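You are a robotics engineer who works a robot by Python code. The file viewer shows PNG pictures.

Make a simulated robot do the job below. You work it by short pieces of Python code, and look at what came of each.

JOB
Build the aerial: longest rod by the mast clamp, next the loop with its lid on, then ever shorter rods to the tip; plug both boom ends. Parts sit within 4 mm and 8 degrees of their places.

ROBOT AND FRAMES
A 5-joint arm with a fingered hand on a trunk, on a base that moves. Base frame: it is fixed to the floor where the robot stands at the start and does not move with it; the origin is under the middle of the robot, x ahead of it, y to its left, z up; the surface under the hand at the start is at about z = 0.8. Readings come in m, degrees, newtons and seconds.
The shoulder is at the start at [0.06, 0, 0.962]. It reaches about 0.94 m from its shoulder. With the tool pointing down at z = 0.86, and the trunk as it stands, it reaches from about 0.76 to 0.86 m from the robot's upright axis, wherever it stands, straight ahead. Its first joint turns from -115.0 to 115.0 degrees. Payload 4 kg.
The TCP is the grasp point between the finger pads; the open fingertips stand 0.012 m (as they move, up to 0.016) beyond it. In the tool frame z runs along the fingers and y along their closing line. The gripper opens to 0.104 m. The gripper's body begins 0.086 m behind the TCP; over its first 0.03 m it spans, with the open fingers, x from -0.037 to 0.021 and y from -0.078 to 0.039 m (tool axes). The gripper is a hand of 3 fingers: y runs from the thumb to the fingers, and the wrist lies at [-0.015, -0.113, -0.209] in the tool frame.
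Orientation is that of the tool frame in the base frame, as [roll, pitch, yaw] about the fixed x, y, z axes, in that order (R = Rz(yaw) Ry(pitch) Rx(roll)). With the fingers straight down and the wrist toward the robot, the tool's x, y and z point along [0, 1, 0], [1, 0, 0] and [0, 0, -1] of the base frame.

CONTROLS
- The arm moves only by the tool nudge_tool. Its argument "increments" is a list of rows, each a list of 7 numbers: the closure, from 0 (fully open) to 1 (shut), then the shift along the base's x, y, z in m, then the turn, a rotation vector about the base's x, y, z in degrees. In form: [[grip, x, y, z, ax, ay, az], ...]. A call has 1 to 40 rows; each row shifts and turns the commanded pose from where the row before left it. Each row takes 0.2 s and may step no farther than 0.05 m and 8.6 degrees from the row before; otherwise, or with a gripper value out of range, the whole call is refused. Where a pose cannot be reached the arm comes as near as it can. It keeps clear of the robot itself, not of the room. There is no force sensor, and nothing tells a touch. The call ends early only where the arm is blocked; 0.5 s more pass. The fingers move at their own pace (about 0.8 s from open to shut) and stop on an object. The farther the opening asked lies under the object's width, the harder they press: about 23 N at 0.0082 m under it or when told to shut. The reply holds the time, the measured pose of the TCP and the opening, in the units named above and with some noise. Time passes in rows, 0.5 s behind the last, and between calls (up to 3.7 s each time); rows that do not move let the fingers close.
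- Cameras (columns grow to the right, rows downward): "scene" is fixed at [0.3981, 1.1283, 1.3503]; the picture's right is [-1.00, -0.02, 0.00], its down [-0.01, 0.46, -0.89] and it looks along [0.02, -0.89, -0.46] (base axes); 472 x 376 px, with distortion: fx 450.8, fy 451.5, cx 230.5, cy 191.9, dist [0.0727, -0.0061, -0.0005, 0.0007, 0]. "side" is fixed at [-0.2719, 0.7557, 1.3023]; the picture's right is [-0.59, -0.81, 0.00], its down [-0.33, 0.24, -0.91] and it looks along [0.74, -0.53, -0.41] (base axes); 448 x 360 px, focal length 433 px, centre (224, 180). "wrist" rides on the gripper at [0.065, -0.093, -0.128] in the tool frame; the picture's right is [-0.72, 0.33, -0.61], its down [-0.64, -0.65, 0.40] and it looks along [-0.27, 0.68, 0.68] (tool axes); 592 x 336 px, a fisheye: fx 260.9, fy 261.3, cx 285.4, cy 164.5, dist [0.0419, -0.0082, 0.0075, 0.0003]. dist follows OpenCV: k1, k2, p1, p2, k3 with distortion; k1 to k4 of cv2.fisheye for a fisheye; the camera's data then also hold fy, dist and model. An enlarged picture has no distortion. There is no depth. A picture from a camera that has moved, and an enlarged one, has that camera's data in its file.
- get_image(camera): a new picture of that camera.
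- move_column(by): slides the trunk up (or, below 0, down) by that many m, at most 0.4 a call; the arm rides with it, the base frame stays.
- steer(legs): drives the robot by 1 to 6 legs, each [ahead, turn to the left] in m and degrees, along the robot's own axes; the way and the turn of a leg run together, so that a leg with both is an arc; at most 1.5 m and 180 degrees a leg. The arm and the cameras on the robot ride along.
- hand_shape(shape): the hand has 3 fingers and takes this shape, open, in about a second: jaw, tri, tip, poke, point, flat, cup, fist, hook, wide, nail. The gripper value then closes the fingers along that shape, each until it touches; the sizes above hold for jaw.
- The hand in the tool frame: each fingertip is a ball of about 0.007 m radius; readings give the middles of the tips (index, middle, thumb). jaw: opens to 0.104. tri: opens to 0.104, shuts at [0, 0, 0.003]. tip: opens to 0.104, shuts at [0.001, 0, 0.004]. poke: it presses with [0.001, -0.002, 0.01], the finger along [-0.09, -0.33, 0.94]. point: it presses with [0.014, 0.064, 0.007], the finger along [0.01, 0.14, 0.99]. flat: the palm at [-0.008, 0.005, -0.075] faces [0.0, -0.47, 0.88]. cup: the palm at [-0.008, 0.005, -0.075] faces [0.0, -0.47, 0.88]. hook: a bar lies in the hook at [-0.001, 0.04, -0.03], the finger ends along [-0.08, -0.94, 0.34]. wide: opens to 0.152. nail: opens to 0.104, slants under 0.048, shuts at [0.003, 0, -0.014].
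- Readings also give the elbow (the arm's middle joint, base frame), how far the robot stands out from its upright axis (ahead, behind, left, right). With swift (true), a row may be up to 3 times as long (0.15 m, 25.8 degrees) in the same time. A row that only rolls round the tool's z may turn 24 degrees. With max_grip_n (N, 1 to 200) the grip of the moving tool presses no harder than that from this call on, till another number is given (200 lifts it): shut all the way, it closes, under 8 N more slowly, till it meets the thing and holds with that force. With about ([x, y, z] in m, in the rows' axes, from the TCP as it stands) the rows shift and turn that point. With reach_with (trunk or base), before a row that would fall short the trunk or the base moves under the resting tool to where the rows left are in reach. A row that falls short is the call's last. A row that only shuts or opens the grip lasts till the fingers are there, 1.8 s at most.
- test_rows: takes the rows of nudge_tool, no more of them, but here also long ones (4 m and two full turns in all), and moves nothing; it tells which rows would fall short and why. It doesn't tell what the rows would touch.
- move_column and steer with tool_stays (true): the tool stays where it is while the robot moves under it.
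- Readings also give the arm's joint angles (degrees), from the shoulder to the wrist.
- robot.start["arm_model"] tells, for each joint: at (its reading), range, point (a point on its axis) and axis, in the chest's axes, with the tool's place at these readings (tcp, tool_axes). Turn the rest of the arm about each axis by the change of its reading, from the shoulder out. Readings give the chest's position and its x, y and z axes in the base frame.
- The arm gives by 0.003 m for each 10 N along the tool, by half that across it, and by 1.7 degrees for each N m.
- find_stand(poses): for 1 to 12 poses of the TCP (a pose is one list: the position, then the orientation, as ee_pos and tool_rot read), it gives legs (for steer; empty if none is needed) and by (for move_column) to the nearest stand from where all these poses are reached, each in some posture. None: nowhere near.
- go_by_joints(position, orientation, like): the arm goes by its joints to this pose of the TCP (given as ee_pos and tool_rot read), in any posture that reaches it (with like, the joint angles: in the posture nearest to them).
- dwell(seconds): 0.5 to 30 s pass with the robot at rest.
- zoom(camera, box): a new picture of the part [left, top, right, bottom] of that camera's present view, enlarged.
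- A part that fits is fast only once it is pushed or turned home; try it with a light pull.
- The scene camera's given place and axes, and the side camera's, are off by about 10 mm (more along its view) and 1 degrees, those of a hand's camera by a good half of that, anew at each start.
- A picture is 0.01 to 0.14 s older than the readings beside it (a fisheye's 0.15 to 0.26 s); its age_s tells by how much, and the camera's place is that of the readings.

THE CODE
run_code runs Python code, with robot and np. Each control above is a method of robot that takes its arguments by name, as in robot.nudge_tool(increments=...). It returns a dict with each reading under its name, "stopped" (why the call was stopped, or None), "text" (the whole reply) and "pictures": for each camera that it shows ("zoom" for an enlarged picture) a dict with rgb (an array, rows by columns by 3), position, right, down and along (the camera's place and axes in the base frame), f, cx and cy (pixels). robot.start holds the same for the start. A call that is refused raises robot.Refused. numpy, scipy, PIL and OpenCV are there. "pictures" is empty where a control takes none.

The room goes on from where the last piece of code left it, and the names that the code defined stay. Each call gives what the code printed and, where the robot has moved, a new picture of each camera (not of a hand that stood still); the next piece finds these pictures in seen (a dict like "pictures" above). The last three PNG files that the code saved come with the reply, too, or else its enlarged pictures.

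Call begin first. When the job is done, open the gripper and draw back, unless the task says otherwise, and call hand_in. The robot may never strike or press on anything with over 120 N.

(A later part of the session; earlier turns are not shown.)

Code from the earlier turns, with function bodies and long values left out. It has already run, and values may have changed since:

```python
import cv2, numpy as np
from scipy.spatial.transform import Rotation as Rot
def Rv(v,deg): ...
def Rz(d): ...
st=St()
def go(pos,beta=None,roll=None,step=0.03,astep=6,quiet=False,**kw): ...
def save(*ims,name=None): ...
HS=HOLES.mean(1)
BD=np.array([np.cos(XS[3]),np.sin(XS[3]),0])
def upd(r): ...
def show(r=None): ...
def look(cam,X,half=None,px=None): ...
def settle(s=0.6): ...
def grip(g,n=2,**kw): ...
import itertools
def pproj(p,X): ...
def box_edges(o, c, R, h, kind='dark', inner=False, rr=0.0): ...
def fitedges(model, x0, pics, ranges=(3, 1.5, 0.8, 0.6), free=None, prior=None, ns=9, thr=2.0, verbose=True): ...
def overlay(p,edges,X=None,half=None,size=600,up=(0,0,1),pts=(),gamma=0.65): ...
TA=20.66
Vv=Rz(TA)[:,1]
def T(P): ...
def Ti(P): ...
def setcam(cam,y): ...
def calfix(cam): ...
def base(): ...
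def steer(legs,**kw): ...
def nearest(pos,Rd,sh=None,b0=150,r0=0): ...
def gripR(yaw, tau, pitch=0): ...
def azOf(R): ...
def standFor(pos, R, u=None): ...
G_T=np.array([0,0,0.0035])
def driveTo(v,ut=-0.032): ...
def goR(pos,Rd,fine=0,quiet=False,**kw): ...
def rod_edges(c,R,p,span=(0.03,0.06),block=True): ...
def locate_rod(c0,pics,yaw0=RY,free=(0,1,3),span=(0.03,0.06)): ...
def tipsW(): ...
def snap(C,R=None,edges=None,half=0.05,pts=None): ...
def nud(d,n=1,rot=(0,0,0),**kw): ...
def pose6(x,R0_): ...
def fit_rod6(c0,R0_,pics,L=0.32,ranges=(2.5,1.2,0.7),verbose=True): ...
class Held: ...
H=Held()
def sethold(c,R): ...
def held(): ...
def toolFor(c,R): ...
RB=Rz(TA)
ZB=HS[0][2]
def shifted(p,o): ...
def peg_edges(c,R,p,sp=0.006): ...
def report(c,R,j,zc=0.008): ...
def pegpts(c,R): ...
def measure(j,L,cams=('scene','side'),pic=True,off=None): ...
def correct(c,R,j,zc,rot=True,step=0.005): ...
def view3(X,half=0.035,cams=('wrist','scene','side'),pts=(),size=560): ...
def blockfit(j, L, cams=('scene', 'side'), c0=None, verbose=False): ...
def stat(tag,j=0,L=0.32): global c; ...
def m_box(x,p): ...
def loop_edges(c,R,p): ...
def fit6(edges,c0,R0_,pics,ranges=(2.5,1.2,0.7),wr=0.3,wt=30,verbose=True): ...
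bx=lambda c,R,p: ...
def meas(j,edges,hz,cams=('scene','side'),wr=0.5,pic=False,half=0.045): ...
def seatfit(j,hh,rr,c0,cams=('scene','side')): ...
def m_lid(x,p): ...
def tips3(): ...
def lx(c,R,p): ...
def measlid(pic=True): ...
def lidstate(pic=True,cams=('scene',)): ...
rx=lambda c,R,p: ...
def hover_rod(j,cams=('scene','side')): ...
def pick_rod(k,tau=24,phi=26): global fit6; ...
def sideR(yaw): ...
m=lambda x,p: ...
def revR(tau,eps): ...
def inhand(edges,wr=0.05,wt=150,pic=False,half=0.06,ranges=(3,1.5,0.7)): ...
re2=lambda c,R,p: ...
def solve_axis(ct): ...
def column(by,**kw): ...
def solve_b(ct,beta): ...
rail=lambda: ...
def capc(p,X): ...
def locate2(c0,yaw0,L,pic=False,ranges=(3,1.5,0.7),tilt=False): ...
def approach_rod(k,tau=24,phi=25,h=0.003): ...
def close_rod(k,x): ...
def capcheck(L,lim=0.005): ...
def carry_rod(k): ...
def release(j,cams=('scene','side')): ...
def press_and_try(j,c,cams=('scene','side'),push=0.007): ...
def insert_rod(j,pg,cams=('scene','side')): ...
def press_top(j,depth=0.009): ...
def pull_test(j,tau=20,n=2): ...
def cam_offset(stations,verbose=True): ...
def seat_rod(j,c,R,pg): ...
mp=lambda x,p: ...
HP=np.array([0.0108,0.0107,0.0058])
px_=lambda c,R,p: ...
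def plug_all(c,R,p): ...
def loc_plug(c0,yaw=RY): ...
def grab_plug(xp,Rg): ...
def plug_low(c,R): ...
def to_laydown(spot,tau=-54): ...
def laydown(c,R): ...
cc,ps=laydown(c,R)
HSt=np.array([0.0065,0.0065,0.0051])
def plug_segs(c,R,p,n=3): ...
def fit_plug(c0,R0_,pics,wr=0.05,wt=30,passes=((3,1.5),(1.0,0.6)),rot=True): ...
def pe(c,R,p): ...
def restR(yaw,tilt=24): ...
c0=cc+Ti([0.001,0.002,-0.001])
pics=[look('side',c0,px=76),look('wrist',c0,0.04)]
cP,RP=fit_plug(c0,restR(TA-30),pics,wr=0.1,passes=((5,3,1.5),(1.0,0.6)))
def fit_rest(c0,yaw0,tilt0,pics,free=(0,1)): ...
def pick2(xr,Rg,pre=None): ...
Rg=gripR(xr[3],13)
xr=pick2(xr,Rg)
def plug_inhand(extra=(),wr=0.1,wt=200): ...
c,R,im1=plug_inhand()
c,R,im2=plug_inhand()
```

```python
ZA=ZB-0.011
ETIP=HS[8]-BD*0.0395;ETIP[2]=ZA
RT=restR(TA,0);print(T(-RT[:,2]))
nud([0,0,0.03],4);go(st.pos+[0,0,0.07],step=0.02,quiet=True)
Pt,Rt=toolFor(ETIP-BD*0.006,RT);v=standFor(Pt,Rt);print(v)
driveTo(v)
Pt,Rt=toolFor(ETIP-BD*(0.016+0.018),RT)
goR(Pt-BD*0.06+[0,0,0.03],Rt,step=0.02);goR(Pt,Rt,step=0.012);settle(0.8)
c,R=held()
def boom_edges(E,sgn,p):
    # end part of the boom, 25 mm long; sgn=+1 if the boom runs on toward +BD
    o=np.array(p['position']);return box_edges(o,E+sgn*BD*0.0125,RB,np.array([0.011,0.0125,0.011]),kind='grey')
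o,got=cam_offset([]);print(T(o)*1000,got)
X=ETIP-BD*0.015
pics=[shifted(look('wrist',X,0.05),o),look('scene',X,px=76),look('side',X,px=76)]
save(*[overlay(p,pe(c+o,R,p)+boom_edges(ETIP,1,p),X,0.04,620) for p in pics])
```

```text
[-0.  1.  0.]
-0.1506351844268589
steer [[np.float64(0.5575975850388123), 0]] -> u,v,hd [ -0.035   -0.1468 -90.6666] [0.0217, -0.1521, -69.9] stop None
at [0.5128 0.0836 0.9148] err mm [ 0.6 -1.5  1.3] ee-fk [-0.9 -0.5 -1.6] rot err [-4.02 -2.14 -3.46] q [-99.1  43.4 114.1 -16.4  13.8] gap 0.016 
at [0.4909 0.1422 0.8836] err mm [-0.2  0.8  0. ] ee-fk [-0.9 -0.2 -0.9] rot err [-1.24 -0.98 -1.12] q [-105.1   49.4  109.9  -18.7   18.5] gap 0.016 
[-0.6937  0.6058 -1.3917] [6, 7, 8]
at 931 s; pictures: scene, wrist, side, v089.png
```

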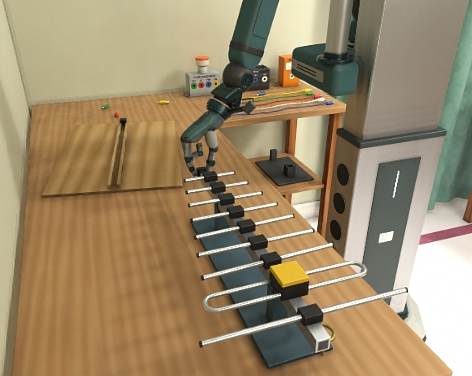

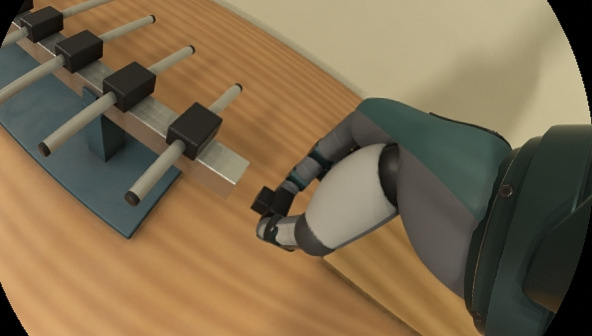

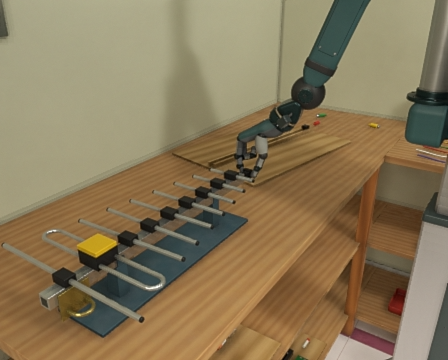

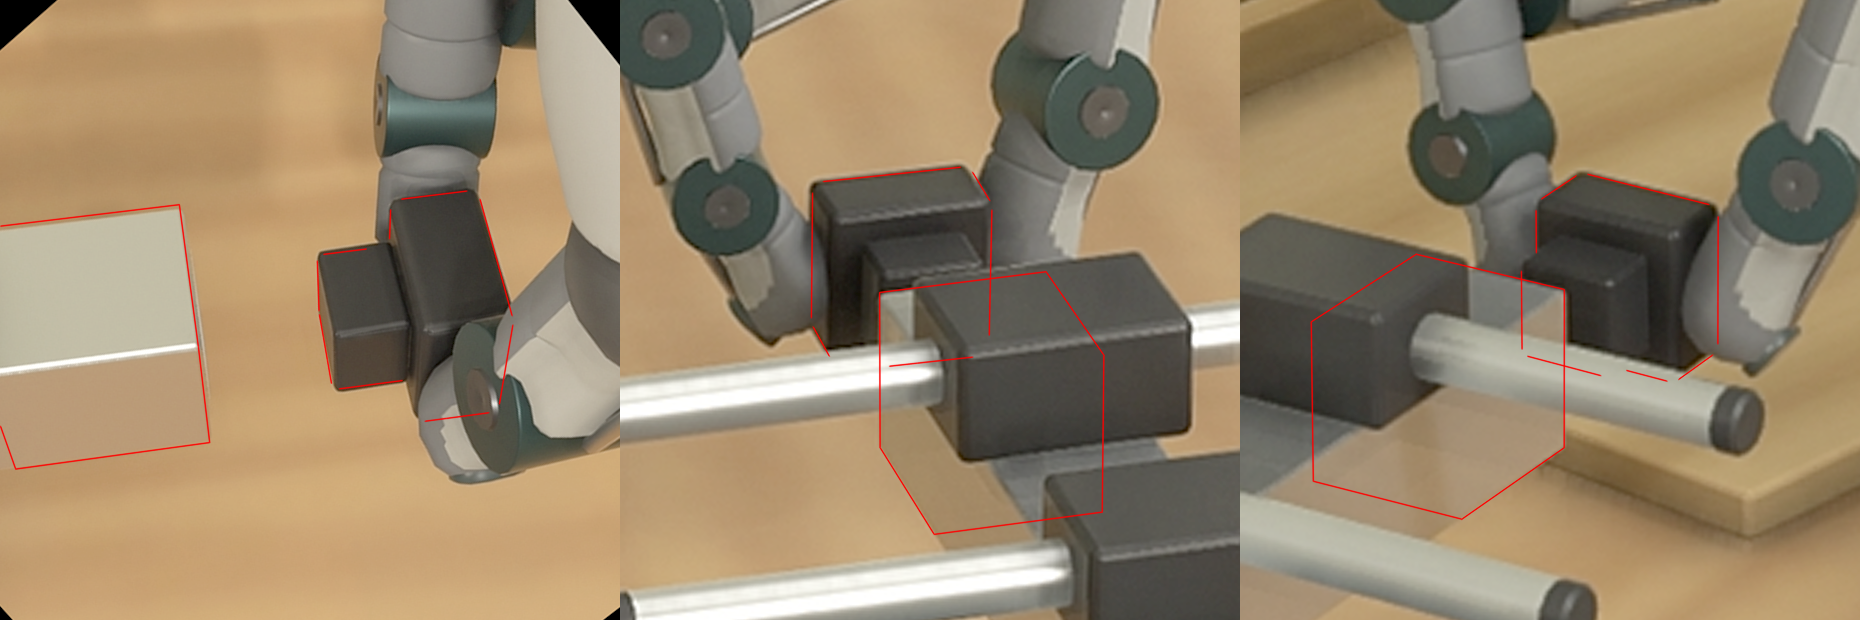

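```python
best=None
for w in(0.0065,0.0068,0.007,0.0072):
    HSt=np.array([w,w,0.0051]);c2,R2=fit_plug(c+o,R,pics,wr=0.3,wt=100,passes=((1.5,1.0),(0.8,0.6)));e=fitedges.e;sc_=np.minimum(e**2,0.16).mean();print(w,round(sc_,4),(T(c2-ETIP)*1000).round(2),np.degrees(T(Rot.from_matrix(R2@RT.T).as_rotvec())).round(1))
    if best is None or sc_<best[0]: best=(sc_,w)
HSt=np.array([best[1],best[1],0.0051])
def meas_plug(E,RTg,cams=('scene','side'),pic=True,wr=0.3):
    o,got=cam_offset([]);c,R=held();X=c+o-R[:,2]*0.01
    pics=[shifted(look('wrist',X,0.05),o)]+[look(cam,X,px=76) for cam in cams]
    c2,R2=fit_plug(c+o,R,pics,wr=wr,wt=100,passes=((2,1.2),(0.8,0.6)));tip=c2-R2[:,2]*0.016
    print('  off',(T(o)*1000).round(1),got,'vs held',(T(c2-c-o)*1000).round(1),'| stem tip - mouth uvz',(T(tip-E)*1000).round(2),'rot uvz',np.degrees(T(Rot.from_matrix(R2@RTg.T).as_rotvec())).round(1))
    sg=1 if E is ETIP else -1
    if pic: save(*[overlay(p,pe(c2,R2,p)+boom_edges(E,sg,p),X,0.035,620) for p in pics])
    return c2,R2,tip,o
c2,R2,tip,o=meas_plug(ETIP,RT,pic=False)
d=ETIP-BD*0.004-tip;nud(d,4);settle(0.7)
c2,R2,tip,o=meas_plug(ETIP,RT)
```

```text
fit n 106 inl 92 rms 0.15
0.0065 0.0402 [ -0.98 -32.75  -1.37] [-0.6  0.3 -1.3]
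fit n 109 inl 92 rms 0.10
0.0068 0.0328 [ -1.   -32.8   -1.43] [-1.7  0.1 -0.4]
fit n 110 inl 91 rms 0.14
0.007 0.0427 [ -0.86 -32.84  -1.48] [-1.6  0.2 -1. ]
fit n 110 inl 86 rms 0.13
0.0072 0.0489 [ -0.92 -32.85  -1.49] [-2.1  0.5 -0.8]
fit n 111 inl 96 rms 0.11
  off [-0.7  0.6 -1.4] [6, 7, 8] vs held [ 0.1 -0.1  0.2] | stem tip - mouth uvz [ -0.89 -16.85  -1.92] rot uvz [-1.6  0.3 -0.4]
fit n 95 inl 87 rms 0.09
  off [-0.2  0.4 -1.3] [6, 7, 8] vs held [ 0.1 -0.1  0.3] | stem tip - mouth uvz [ 0.65 -4.81  0.33] rot uvz [-1.  -0.2  0.1]
at 933 s; pictures: scene, wrist, side, v090.png
```

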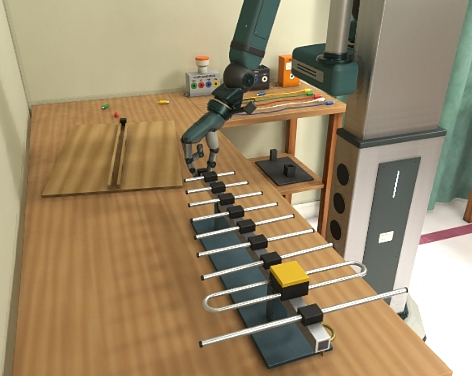

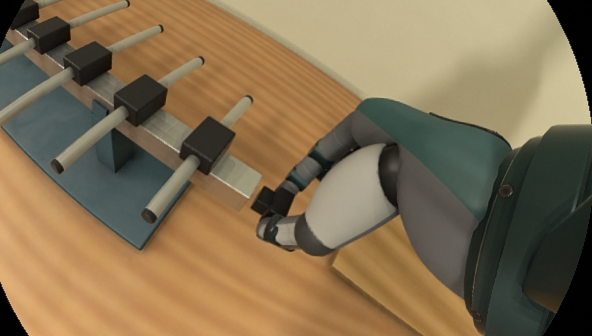

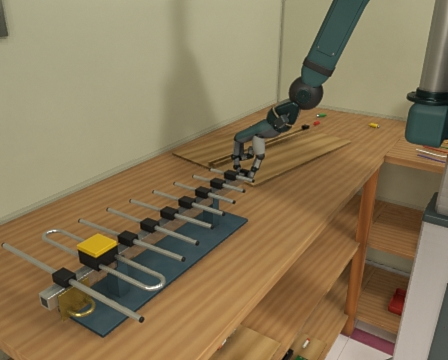

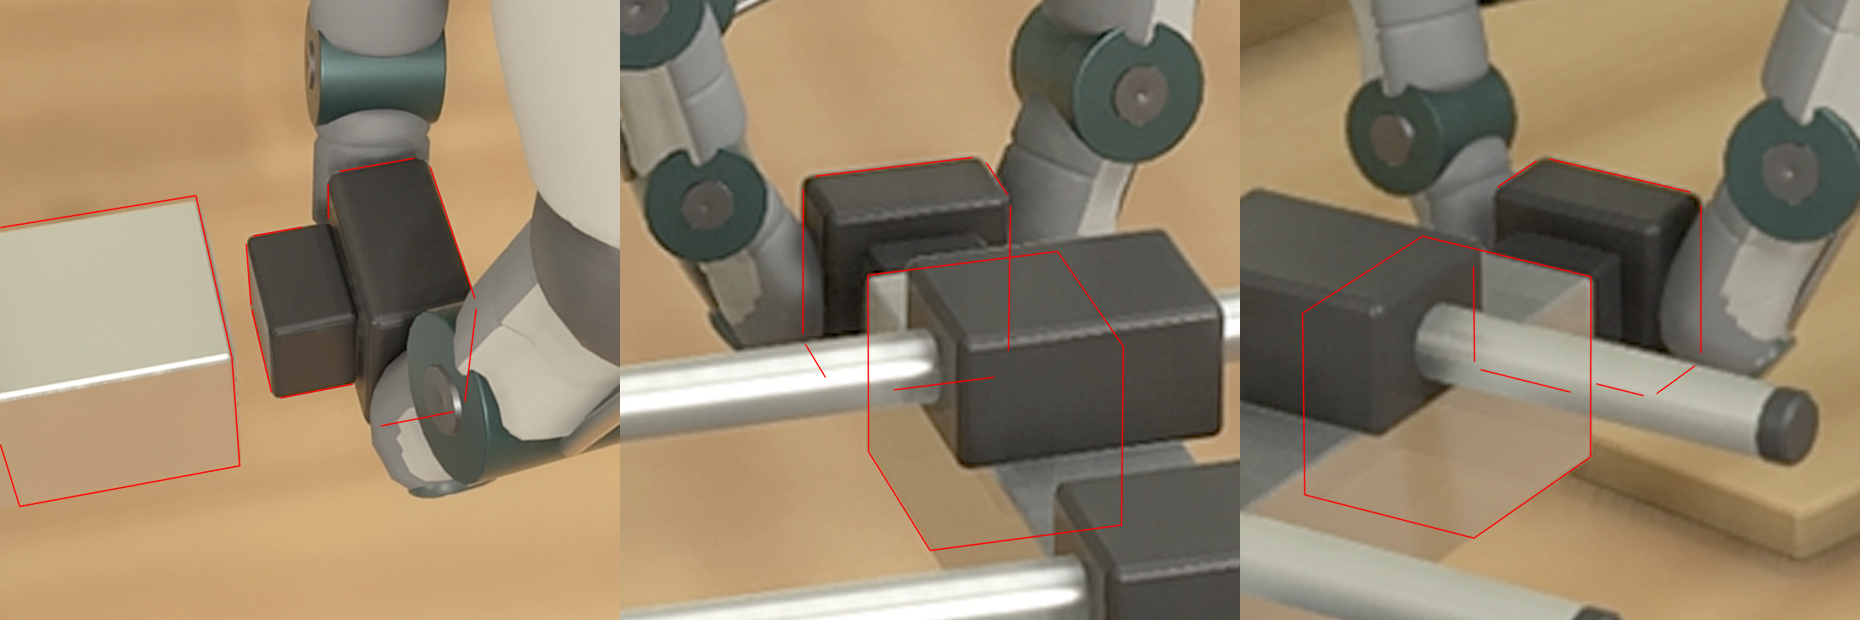

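```python
show()
```

```text
t 932.8 fk [0.4872 0.1537 0.8852] ee [0.4878, 0.1543, 0.8838] rot [179.0, -12.3, 111.0] gap 0.016 q [-106.2   49.5  109.3  -18.4   19.6] b 140.4 chest [ 0.0191 -0.1498  1.2097] hd -70.01 stop None
at 933 s; pictures: none, as the robot has not moved
```

```python
c2,R2,tip,o=meas_plug(ETIP,RT)
print(T(ETIP),T(st.pos),st.R, H.c, H.R)
```

```text
fit n 97 inl 88 rms 0.10
  off [-0.2  0.4 -1.3] [6, 7, 8] vs held [ 0.1 -0.1  0.3] | stem tip - mouth uvz [ 0.64 -4.8   0.36] rot uvz [-0.9 -0.1  0. ]
[ 0.509  -0.005   0.8805] [ 0.5101 -0.0281  0.8852] [[-0.3478  0.9356 -0.0612]
 [ 0.9129  0.3528  0.2054]
 [ 0.2138  0.0156 -0.9768]] [ 0.0013 -0.0004  0.0034] [[-0.0162  0.2271 -0.9737]
 [ 0.9999  0.0071 -0.015 ]
 [ 0.0035 -0.9739 -0.2271]]
at 933 s; pictures: v091.png
```

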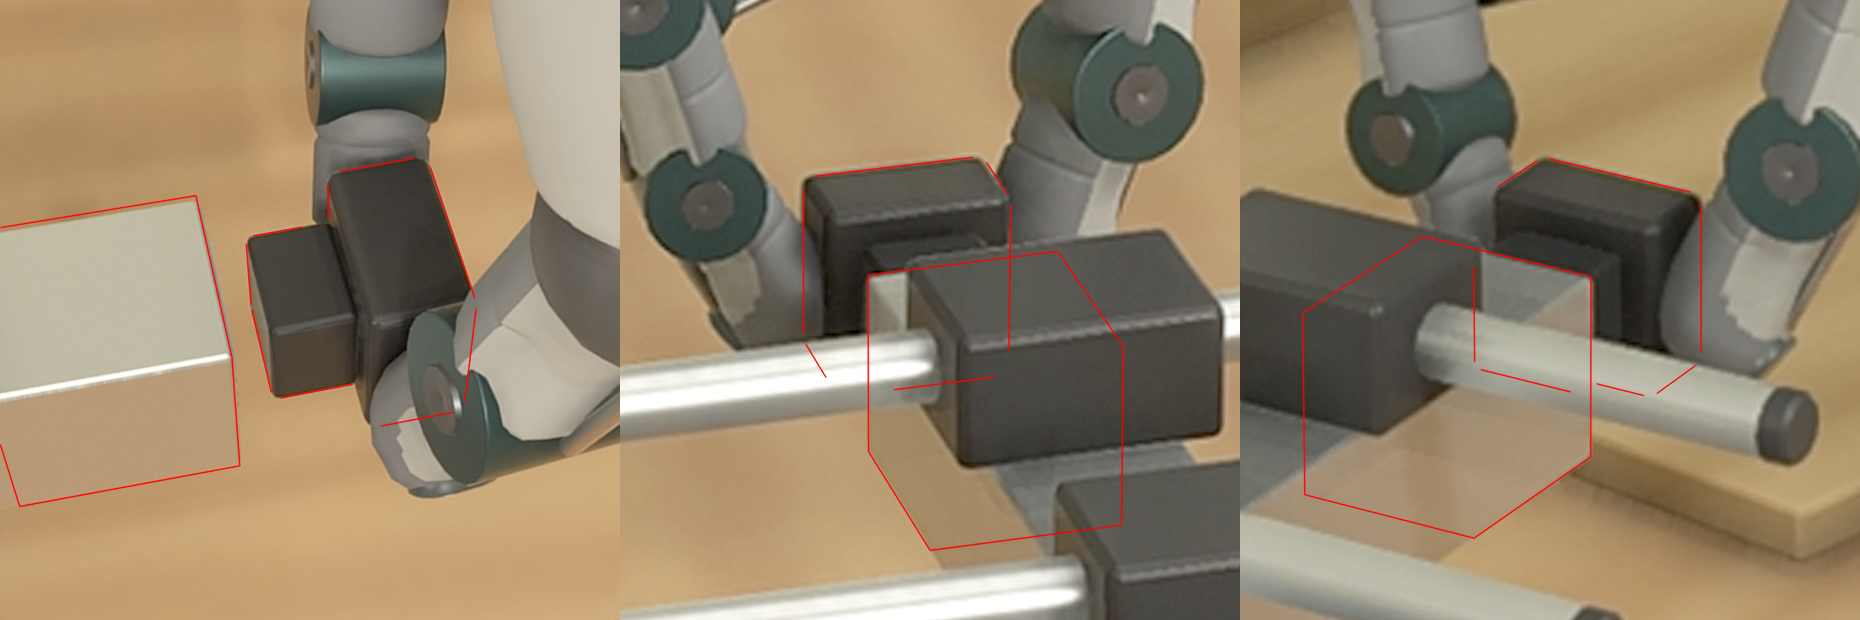

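```python
nud(Ti([-0.0006,0.003,-0.0003]),3);settle(0.7)
c2,R2,tip,o=meas_plug(ETIP,RT);show()
```

```text
fit n 114 inl 103 rms 0.15
  off [-0.8  0.9 -1.3] [6, 7, 8] vs held [ 0.5 -0.7 -0. ] | stem tip - mouth uvz [ 0.63 -2.86 -1.42] rot uvz [-4.9  0.9 -1.9]
t 934.6 fk [0.4862 0.1555 0.8848] ee [0.4848, 0.1568, 0.8839] rot [179.1, -12.4, 111.0] gap 0.016 q [-106.4   49.6  109.2  -18.4   19.8] b 140.4 chest [ 0.0191 -0.1498  1.2097] hd -70.01 stop None
at 935 s; pictures: scene, wrist, side, v092.png
```

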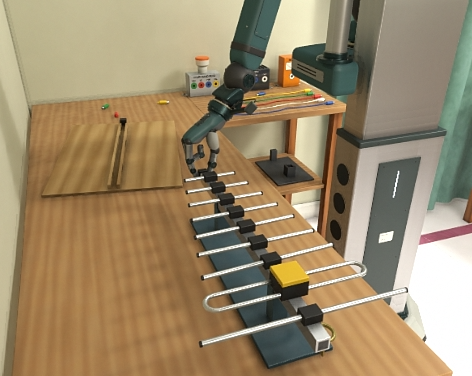

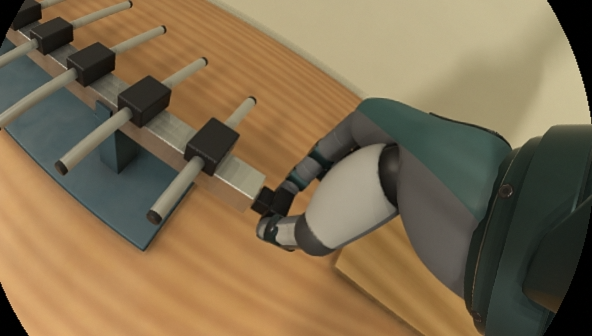

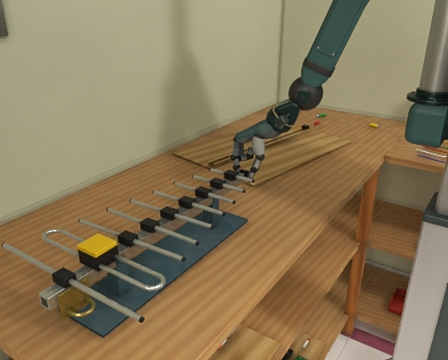

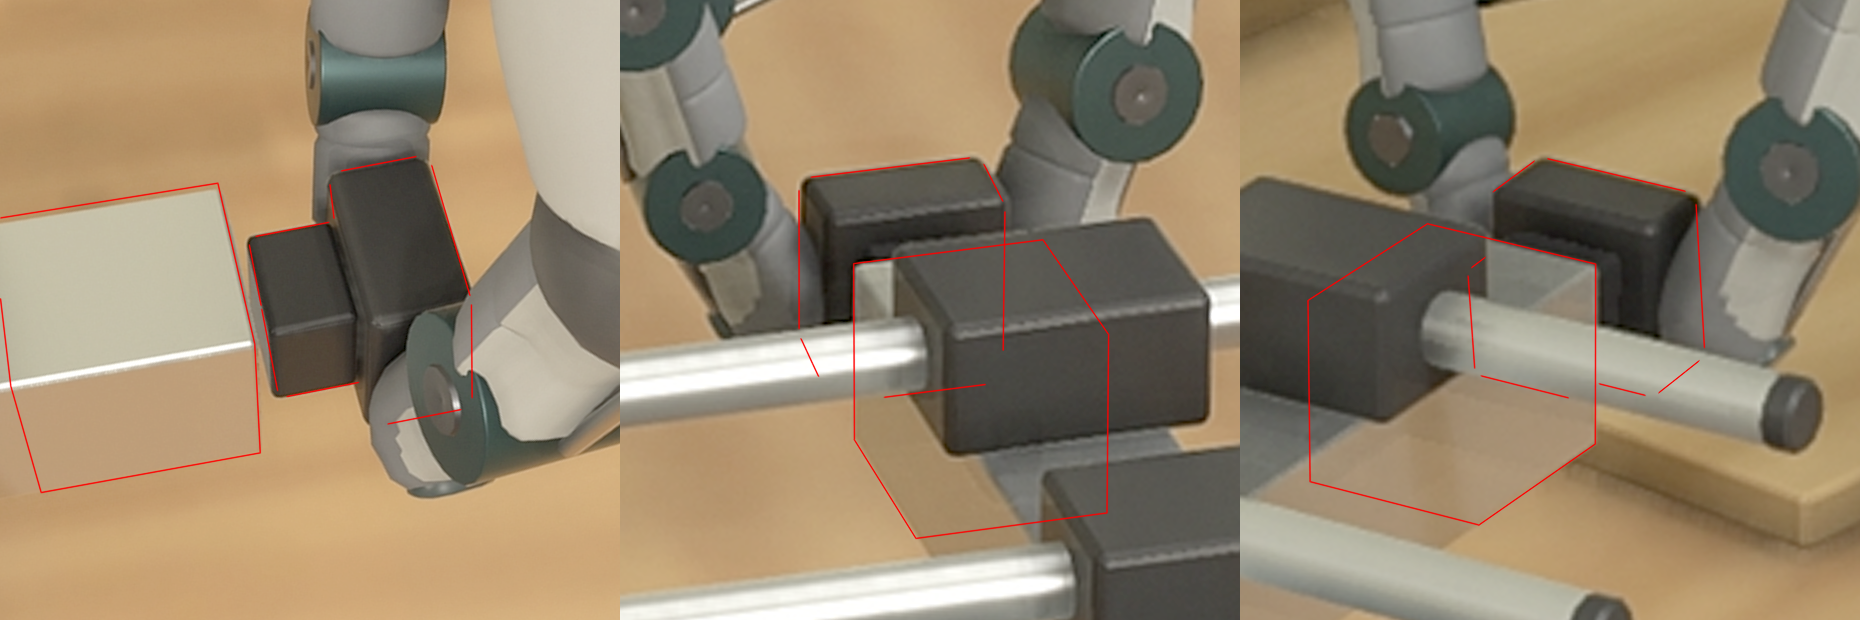

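```python
def quick(E,sg=1,cams=('scene','side')):
    o,got=cam_offset([]);c,R=held();X=c+o-R[:,2]*0.01
    pics=[shifted(look('wrist',X,0.05),o)]+[look(cam,X,px=76) for cam in cams]
    tip=c+o-R[:,2]*0.016
    print('  off',(T(o)*1000).round(1),got,'| stem tip - mouth uvz (held)',(T(tip-E)*1000).round(2),'pos',T(st.pos),'gap',st.r['finger_gap'])
    save(*[overlay(p,pe(c+o,R,p)+boom_edges(E,sg,p),X,0.035,620) for p in pics]);return pics,o
nud(Vv*0.005,5);settle(0.7)
pics,o=quick(ETIP)
```

```text
off [-0.3  0.2 -1.7] [6, 7, 8] | stem tip - mouth uvz (held) [ 0.17  2.59 -0.44] pos [ 0.5096 -0.0207  0.885 ] gap 0.016
at 937 s; pictures: scene, wrist, side, v093.png
```

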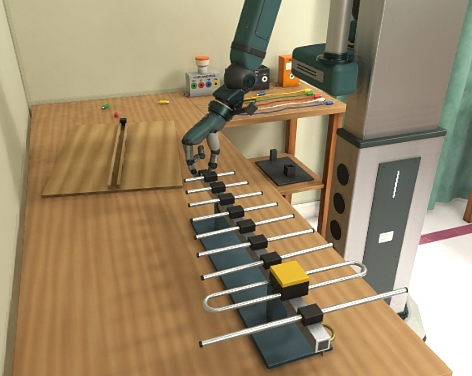

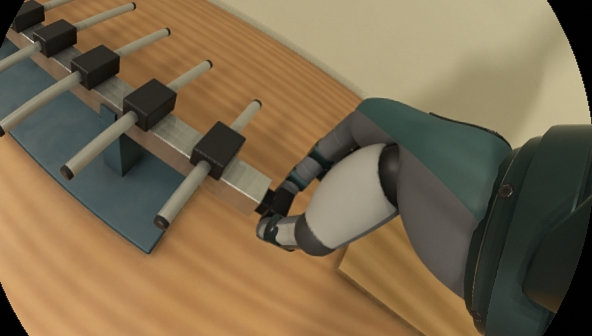

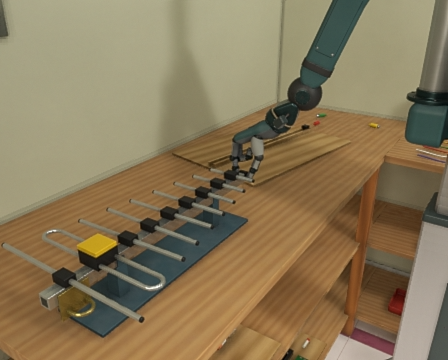

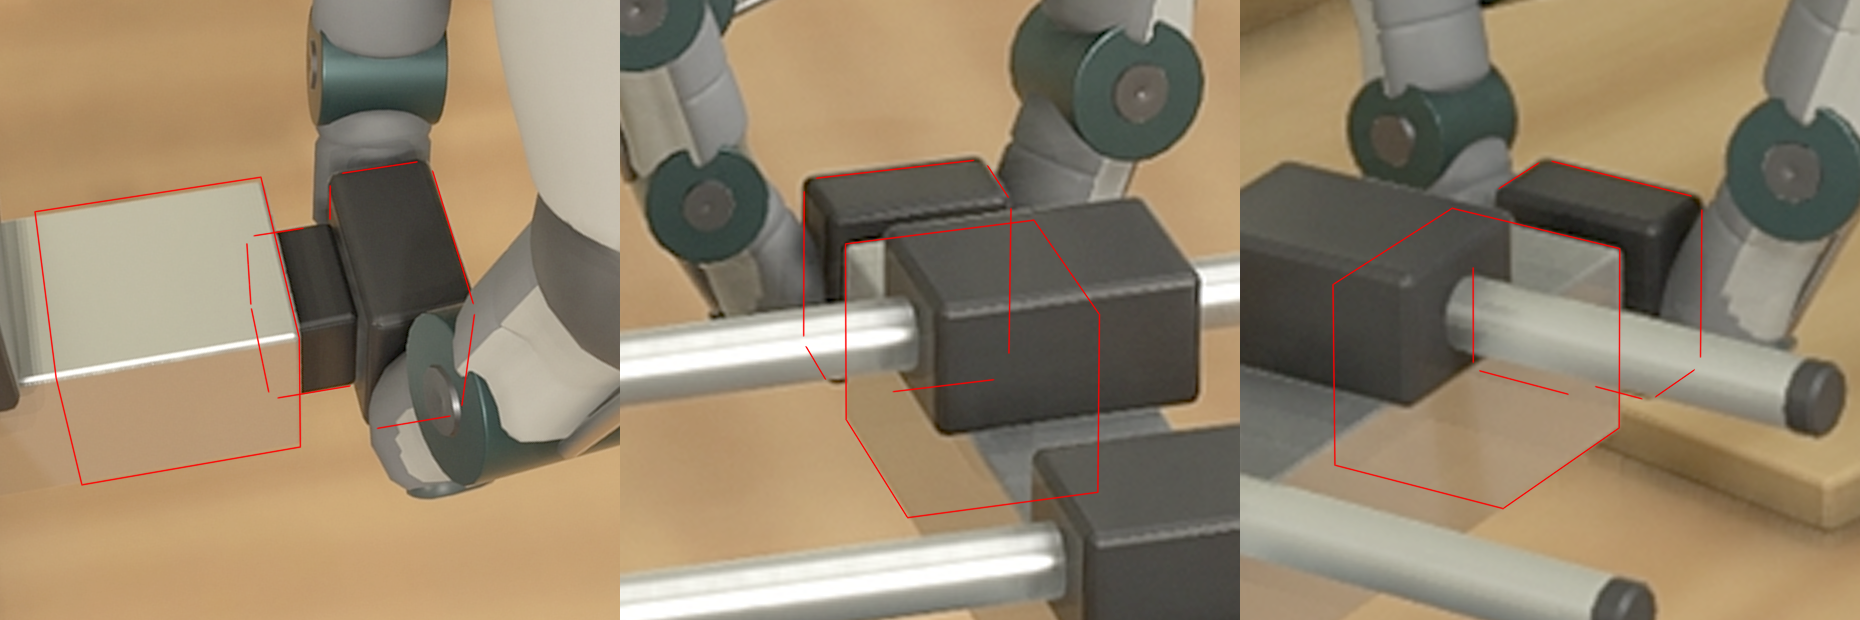

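```python
nud(Vv*0.0075+[0,0,0.0003],6);settle(0.7)
pics,o=quick(ETIP)
```

```text
off [-0.9 -0.3 -2. ] [6, 7, 8] | stem tip - mouth uvz (held) [-0.01  8.81  0.21] pos [ 0.5102 -0.0139  0.8857] gap 0.0159
at 939 s; pictures: scene, wrist, side, v094.png
```

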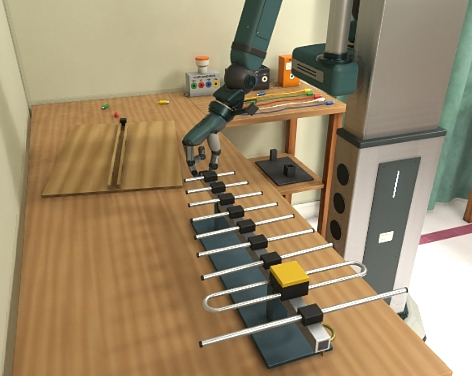

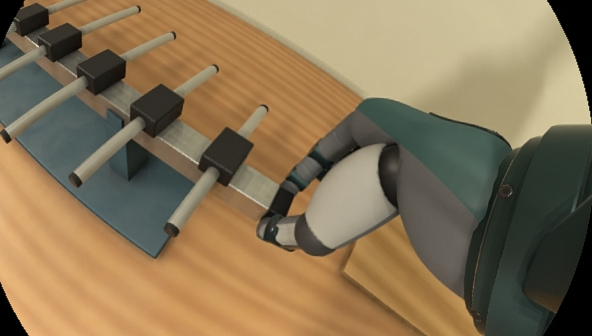

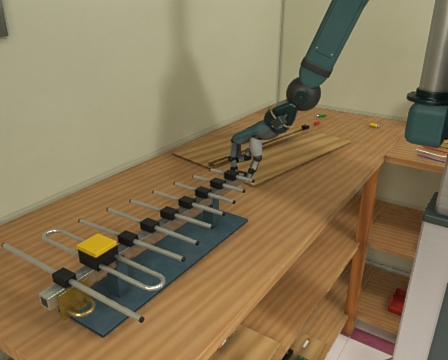

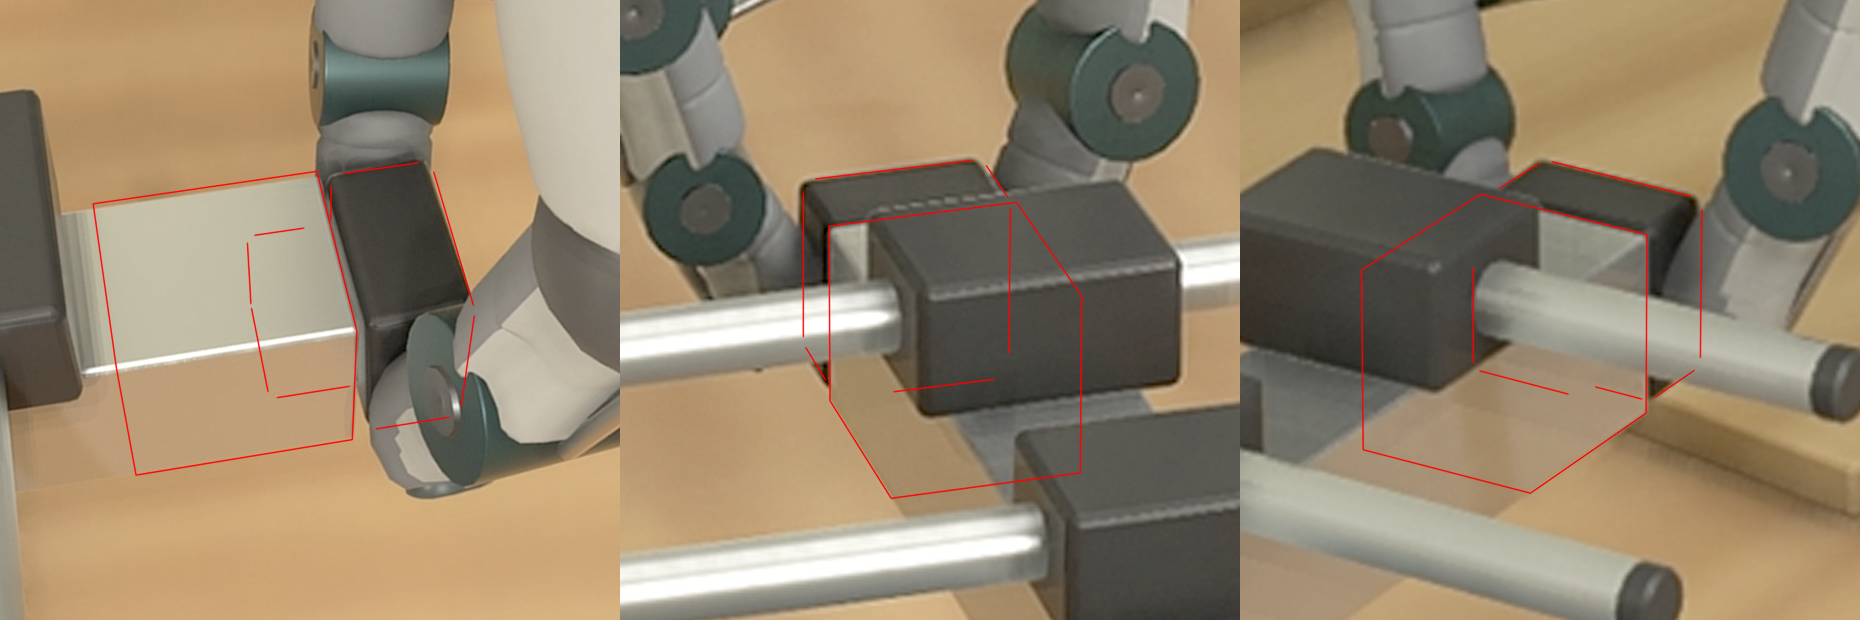

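```python
p0=st.pos.copy();nud(Vv*0.0035,4);settle(0.7);print('moved',T(st.pos-p0)*1000)
pics,o=quick(ETIP)
```

```text
moved [-0.4294  0.9755 -1.5445]
  off [-0.9  0.3 -0.8] [6, 7, 8] | stem tip - mouth uvz (held) [-0.42 10.37 -0.13] pos [ 0.5097 -0.013   0.8842] gap 0.0159
at 941 s; pictures: scene, wrist, side, v095.png
```

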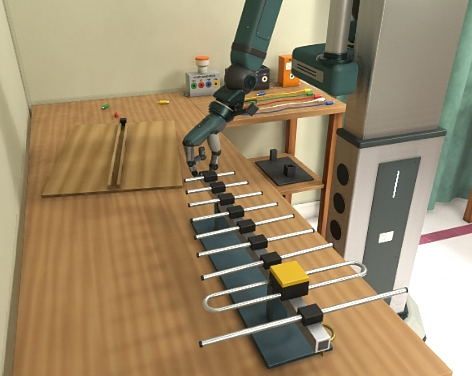

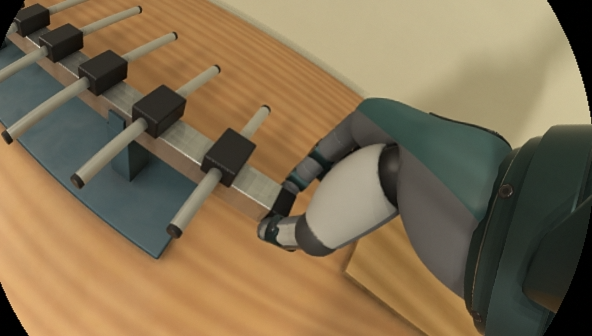

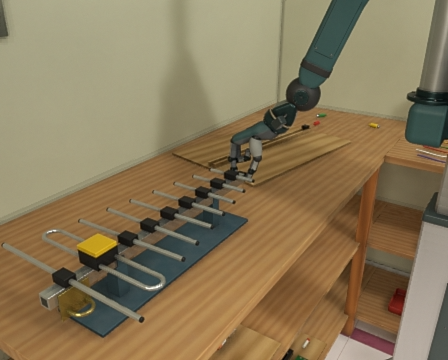

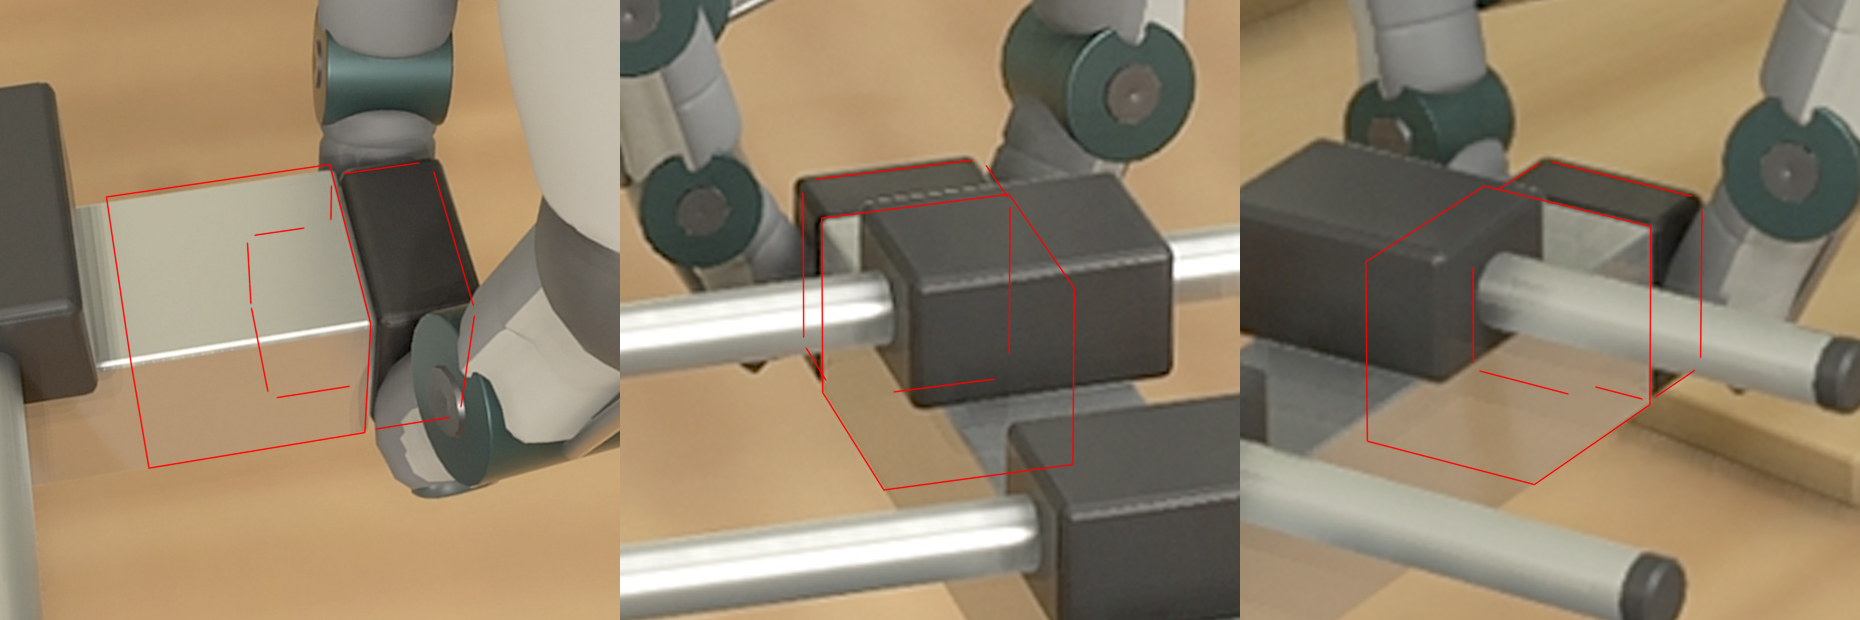

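```python
Xt=ETIP-Vv*0.004
def snap(X,half=0.028): return [look('wrist',X,0.04),look('side',X,px=76),look('scene',X,px=76)]
p0=st.pos.copy();nud(Vv*0.002,3);settle(0.7);print('moved',T(st.pos-p0)*1000,T(st.pos));A=snap(Xt)
nud(-Vv*0.0045,4);settle(0.7);print('neutral',T(st.pos));B=snap(Xt)
nud(-Vv*0.002,3);settle(0.7);print('pull',T(st.pos));C=snap(Xt)
save(*[overlay(p[0],[],Xt,0.025,500) for p in (A,B,C)])
save(*[overlay(p[1],[],Xt,0.025,500) for p in (A,B,C)])
```

```text
moved [-0.3709  0.9855  0.0366] [ 0.5094 -0.012   0.8842]
neutral [ 0.5094 -0.0142  0.8845]
pull [ 0.5098 -0.0153  0.8844]
at 945 s; pictures: scene, wrist, side, v096.png, v097.png
```

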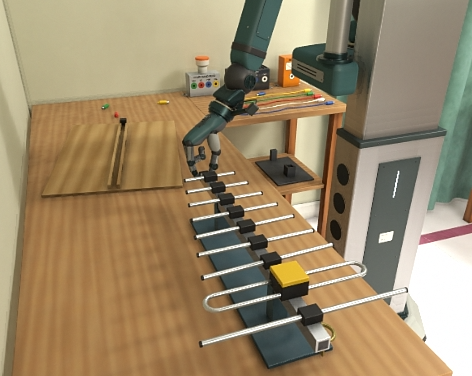

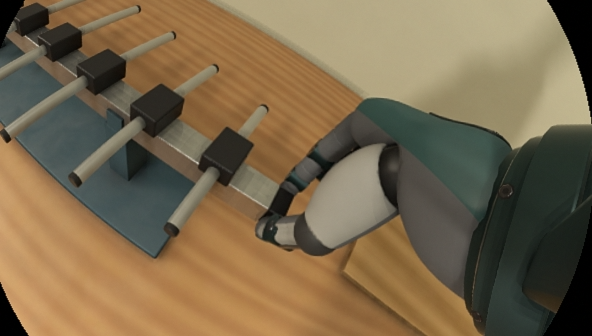

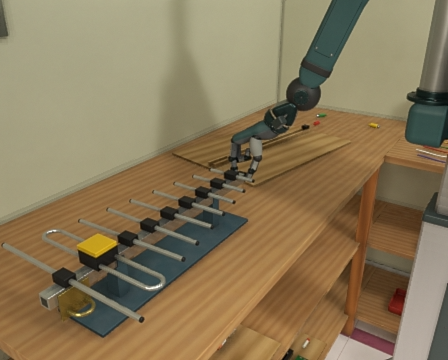

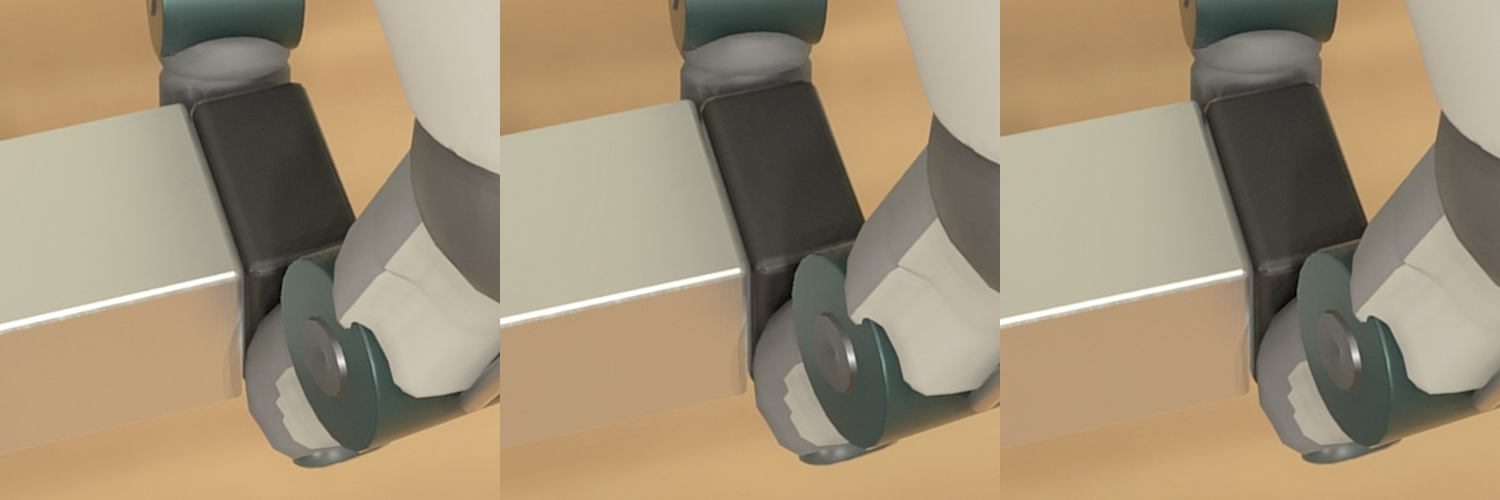

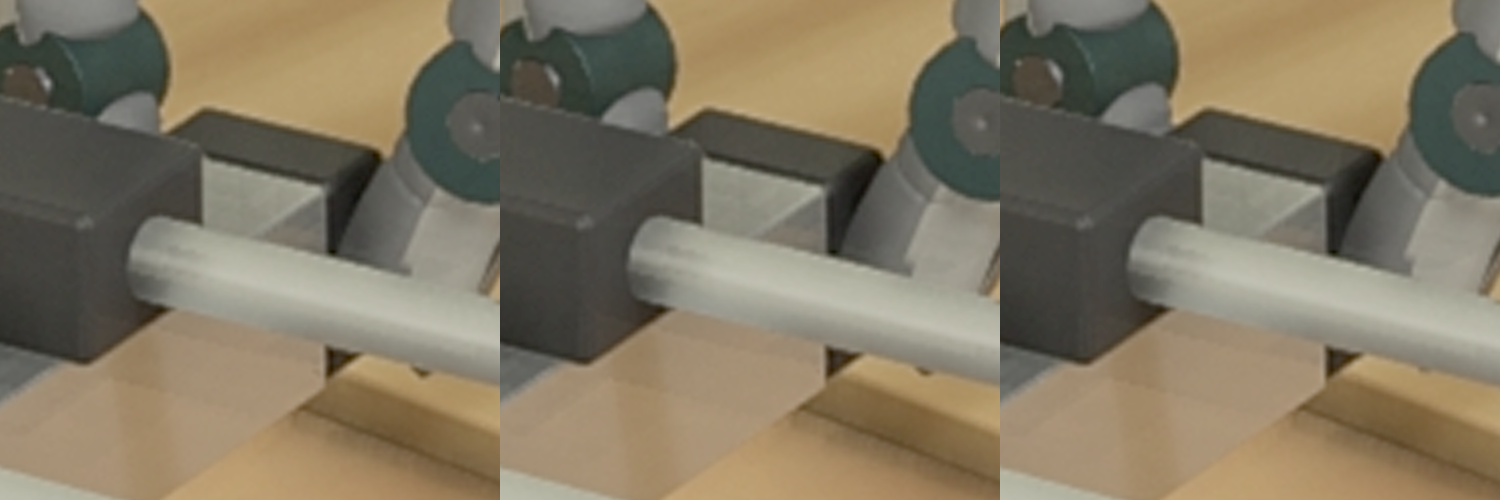

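```python
nud(-Vv*0.0016,3);settle(0.7);print('pull',T(st.pos));D=snap(Xt)
save(*[overlay(p[0],[],Xt,0.025,500) for p in (B,C,D)])
save(*[overlay(p[1],[],Xt,0.025,500) for p in (B,C,D)])
```

```text
pull [ 0.5098 -0.0154  0.8849]
at 947 s; pictures: scene, wrist, side, v098.png, v099.png
```

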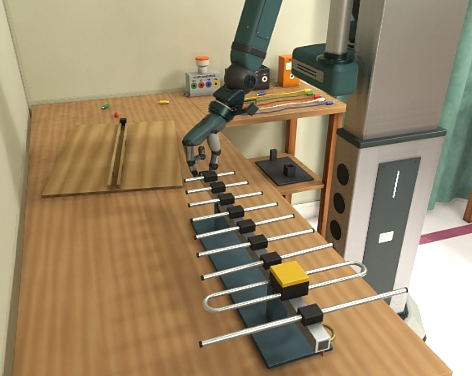

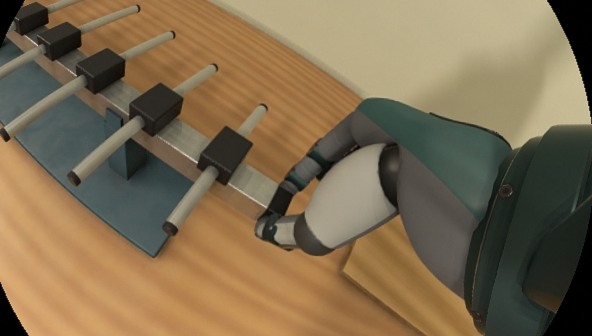

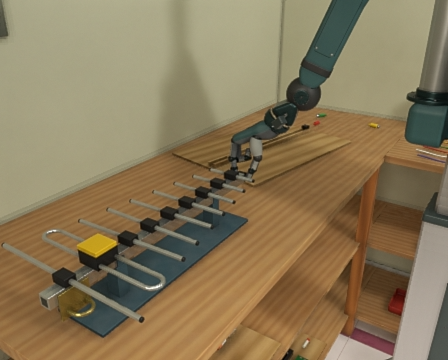

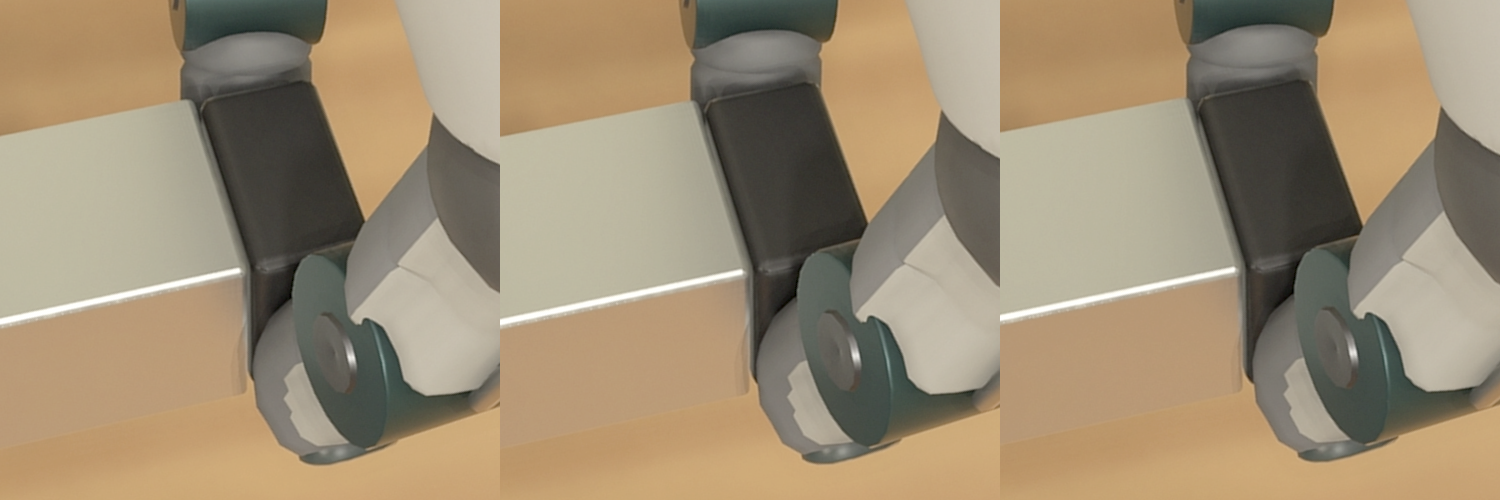

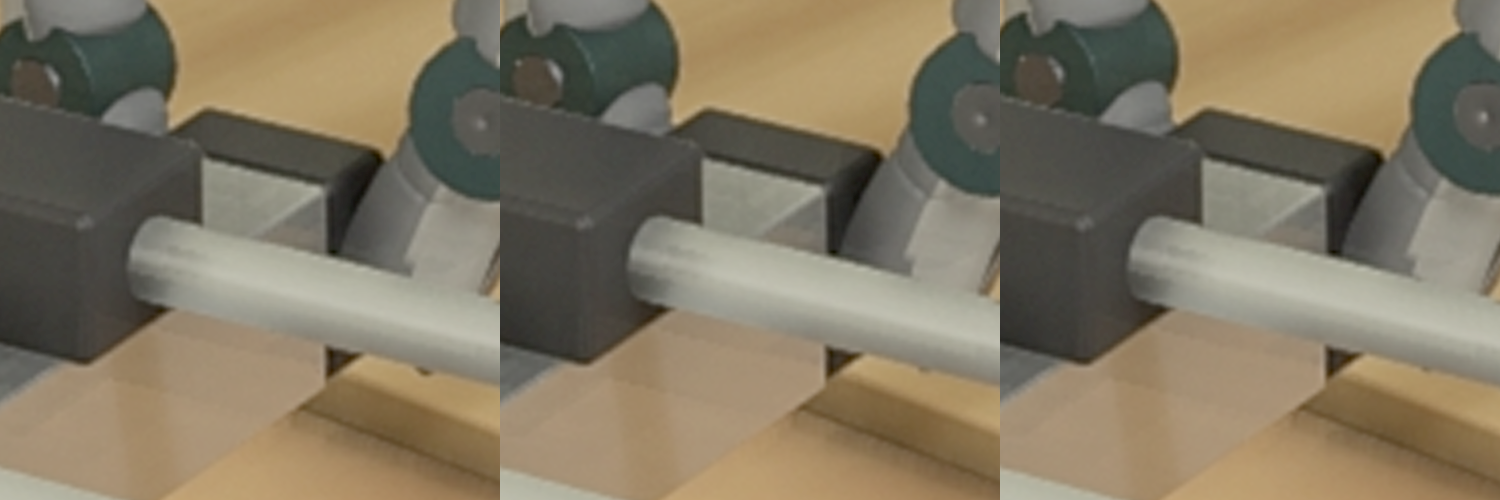

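```python
nud(Vv*0.0068,5);settle(0.5);print(T(st.pos));nud(-Vv*0.0025,3);settle(0.5);print(T(st.pos))
st.grip=0.76;upd(robot.nudge_tool(increments=[[0.8,0,0,0,0,0,0],[0.76,0,0,0,0,0,0]]));grip(0.6,2);settle(0.5)
nud(-Vv*0.012+[0,0,0.004],3);nud(-Vv*0.01+[0,0,0.035],4);settle(0.7)
E_=snap(Xt);save(*[overlay(p,[],Xt,0.03,560) for p in E_]);show()
```

```text
[ 0.5103 -0.0129  0.885 ]
[ 0.5097 -0.0141  0.8838]
grip 0.6 gap 0.0383 tips [[0.0001, 0.0276, 0.0052], [-0.0089, -0.004, -0.0468], [-0.0004, -0.0281, 0.0031]]
t 955.8 fk [0.4862 0.1553 0.8968] ee [0.4854, 0.1551, 0.8961] rot [179.4, -12.2, 111.2] gap 0.0384 q [-106.4   47.7  109.7  -16.7   19.5] b 140.7 chest [ 0.019  -0.15    1.2091] hd -70.01 stop None
at 956 s; pictures: scene, wrist, side, v100.png
```

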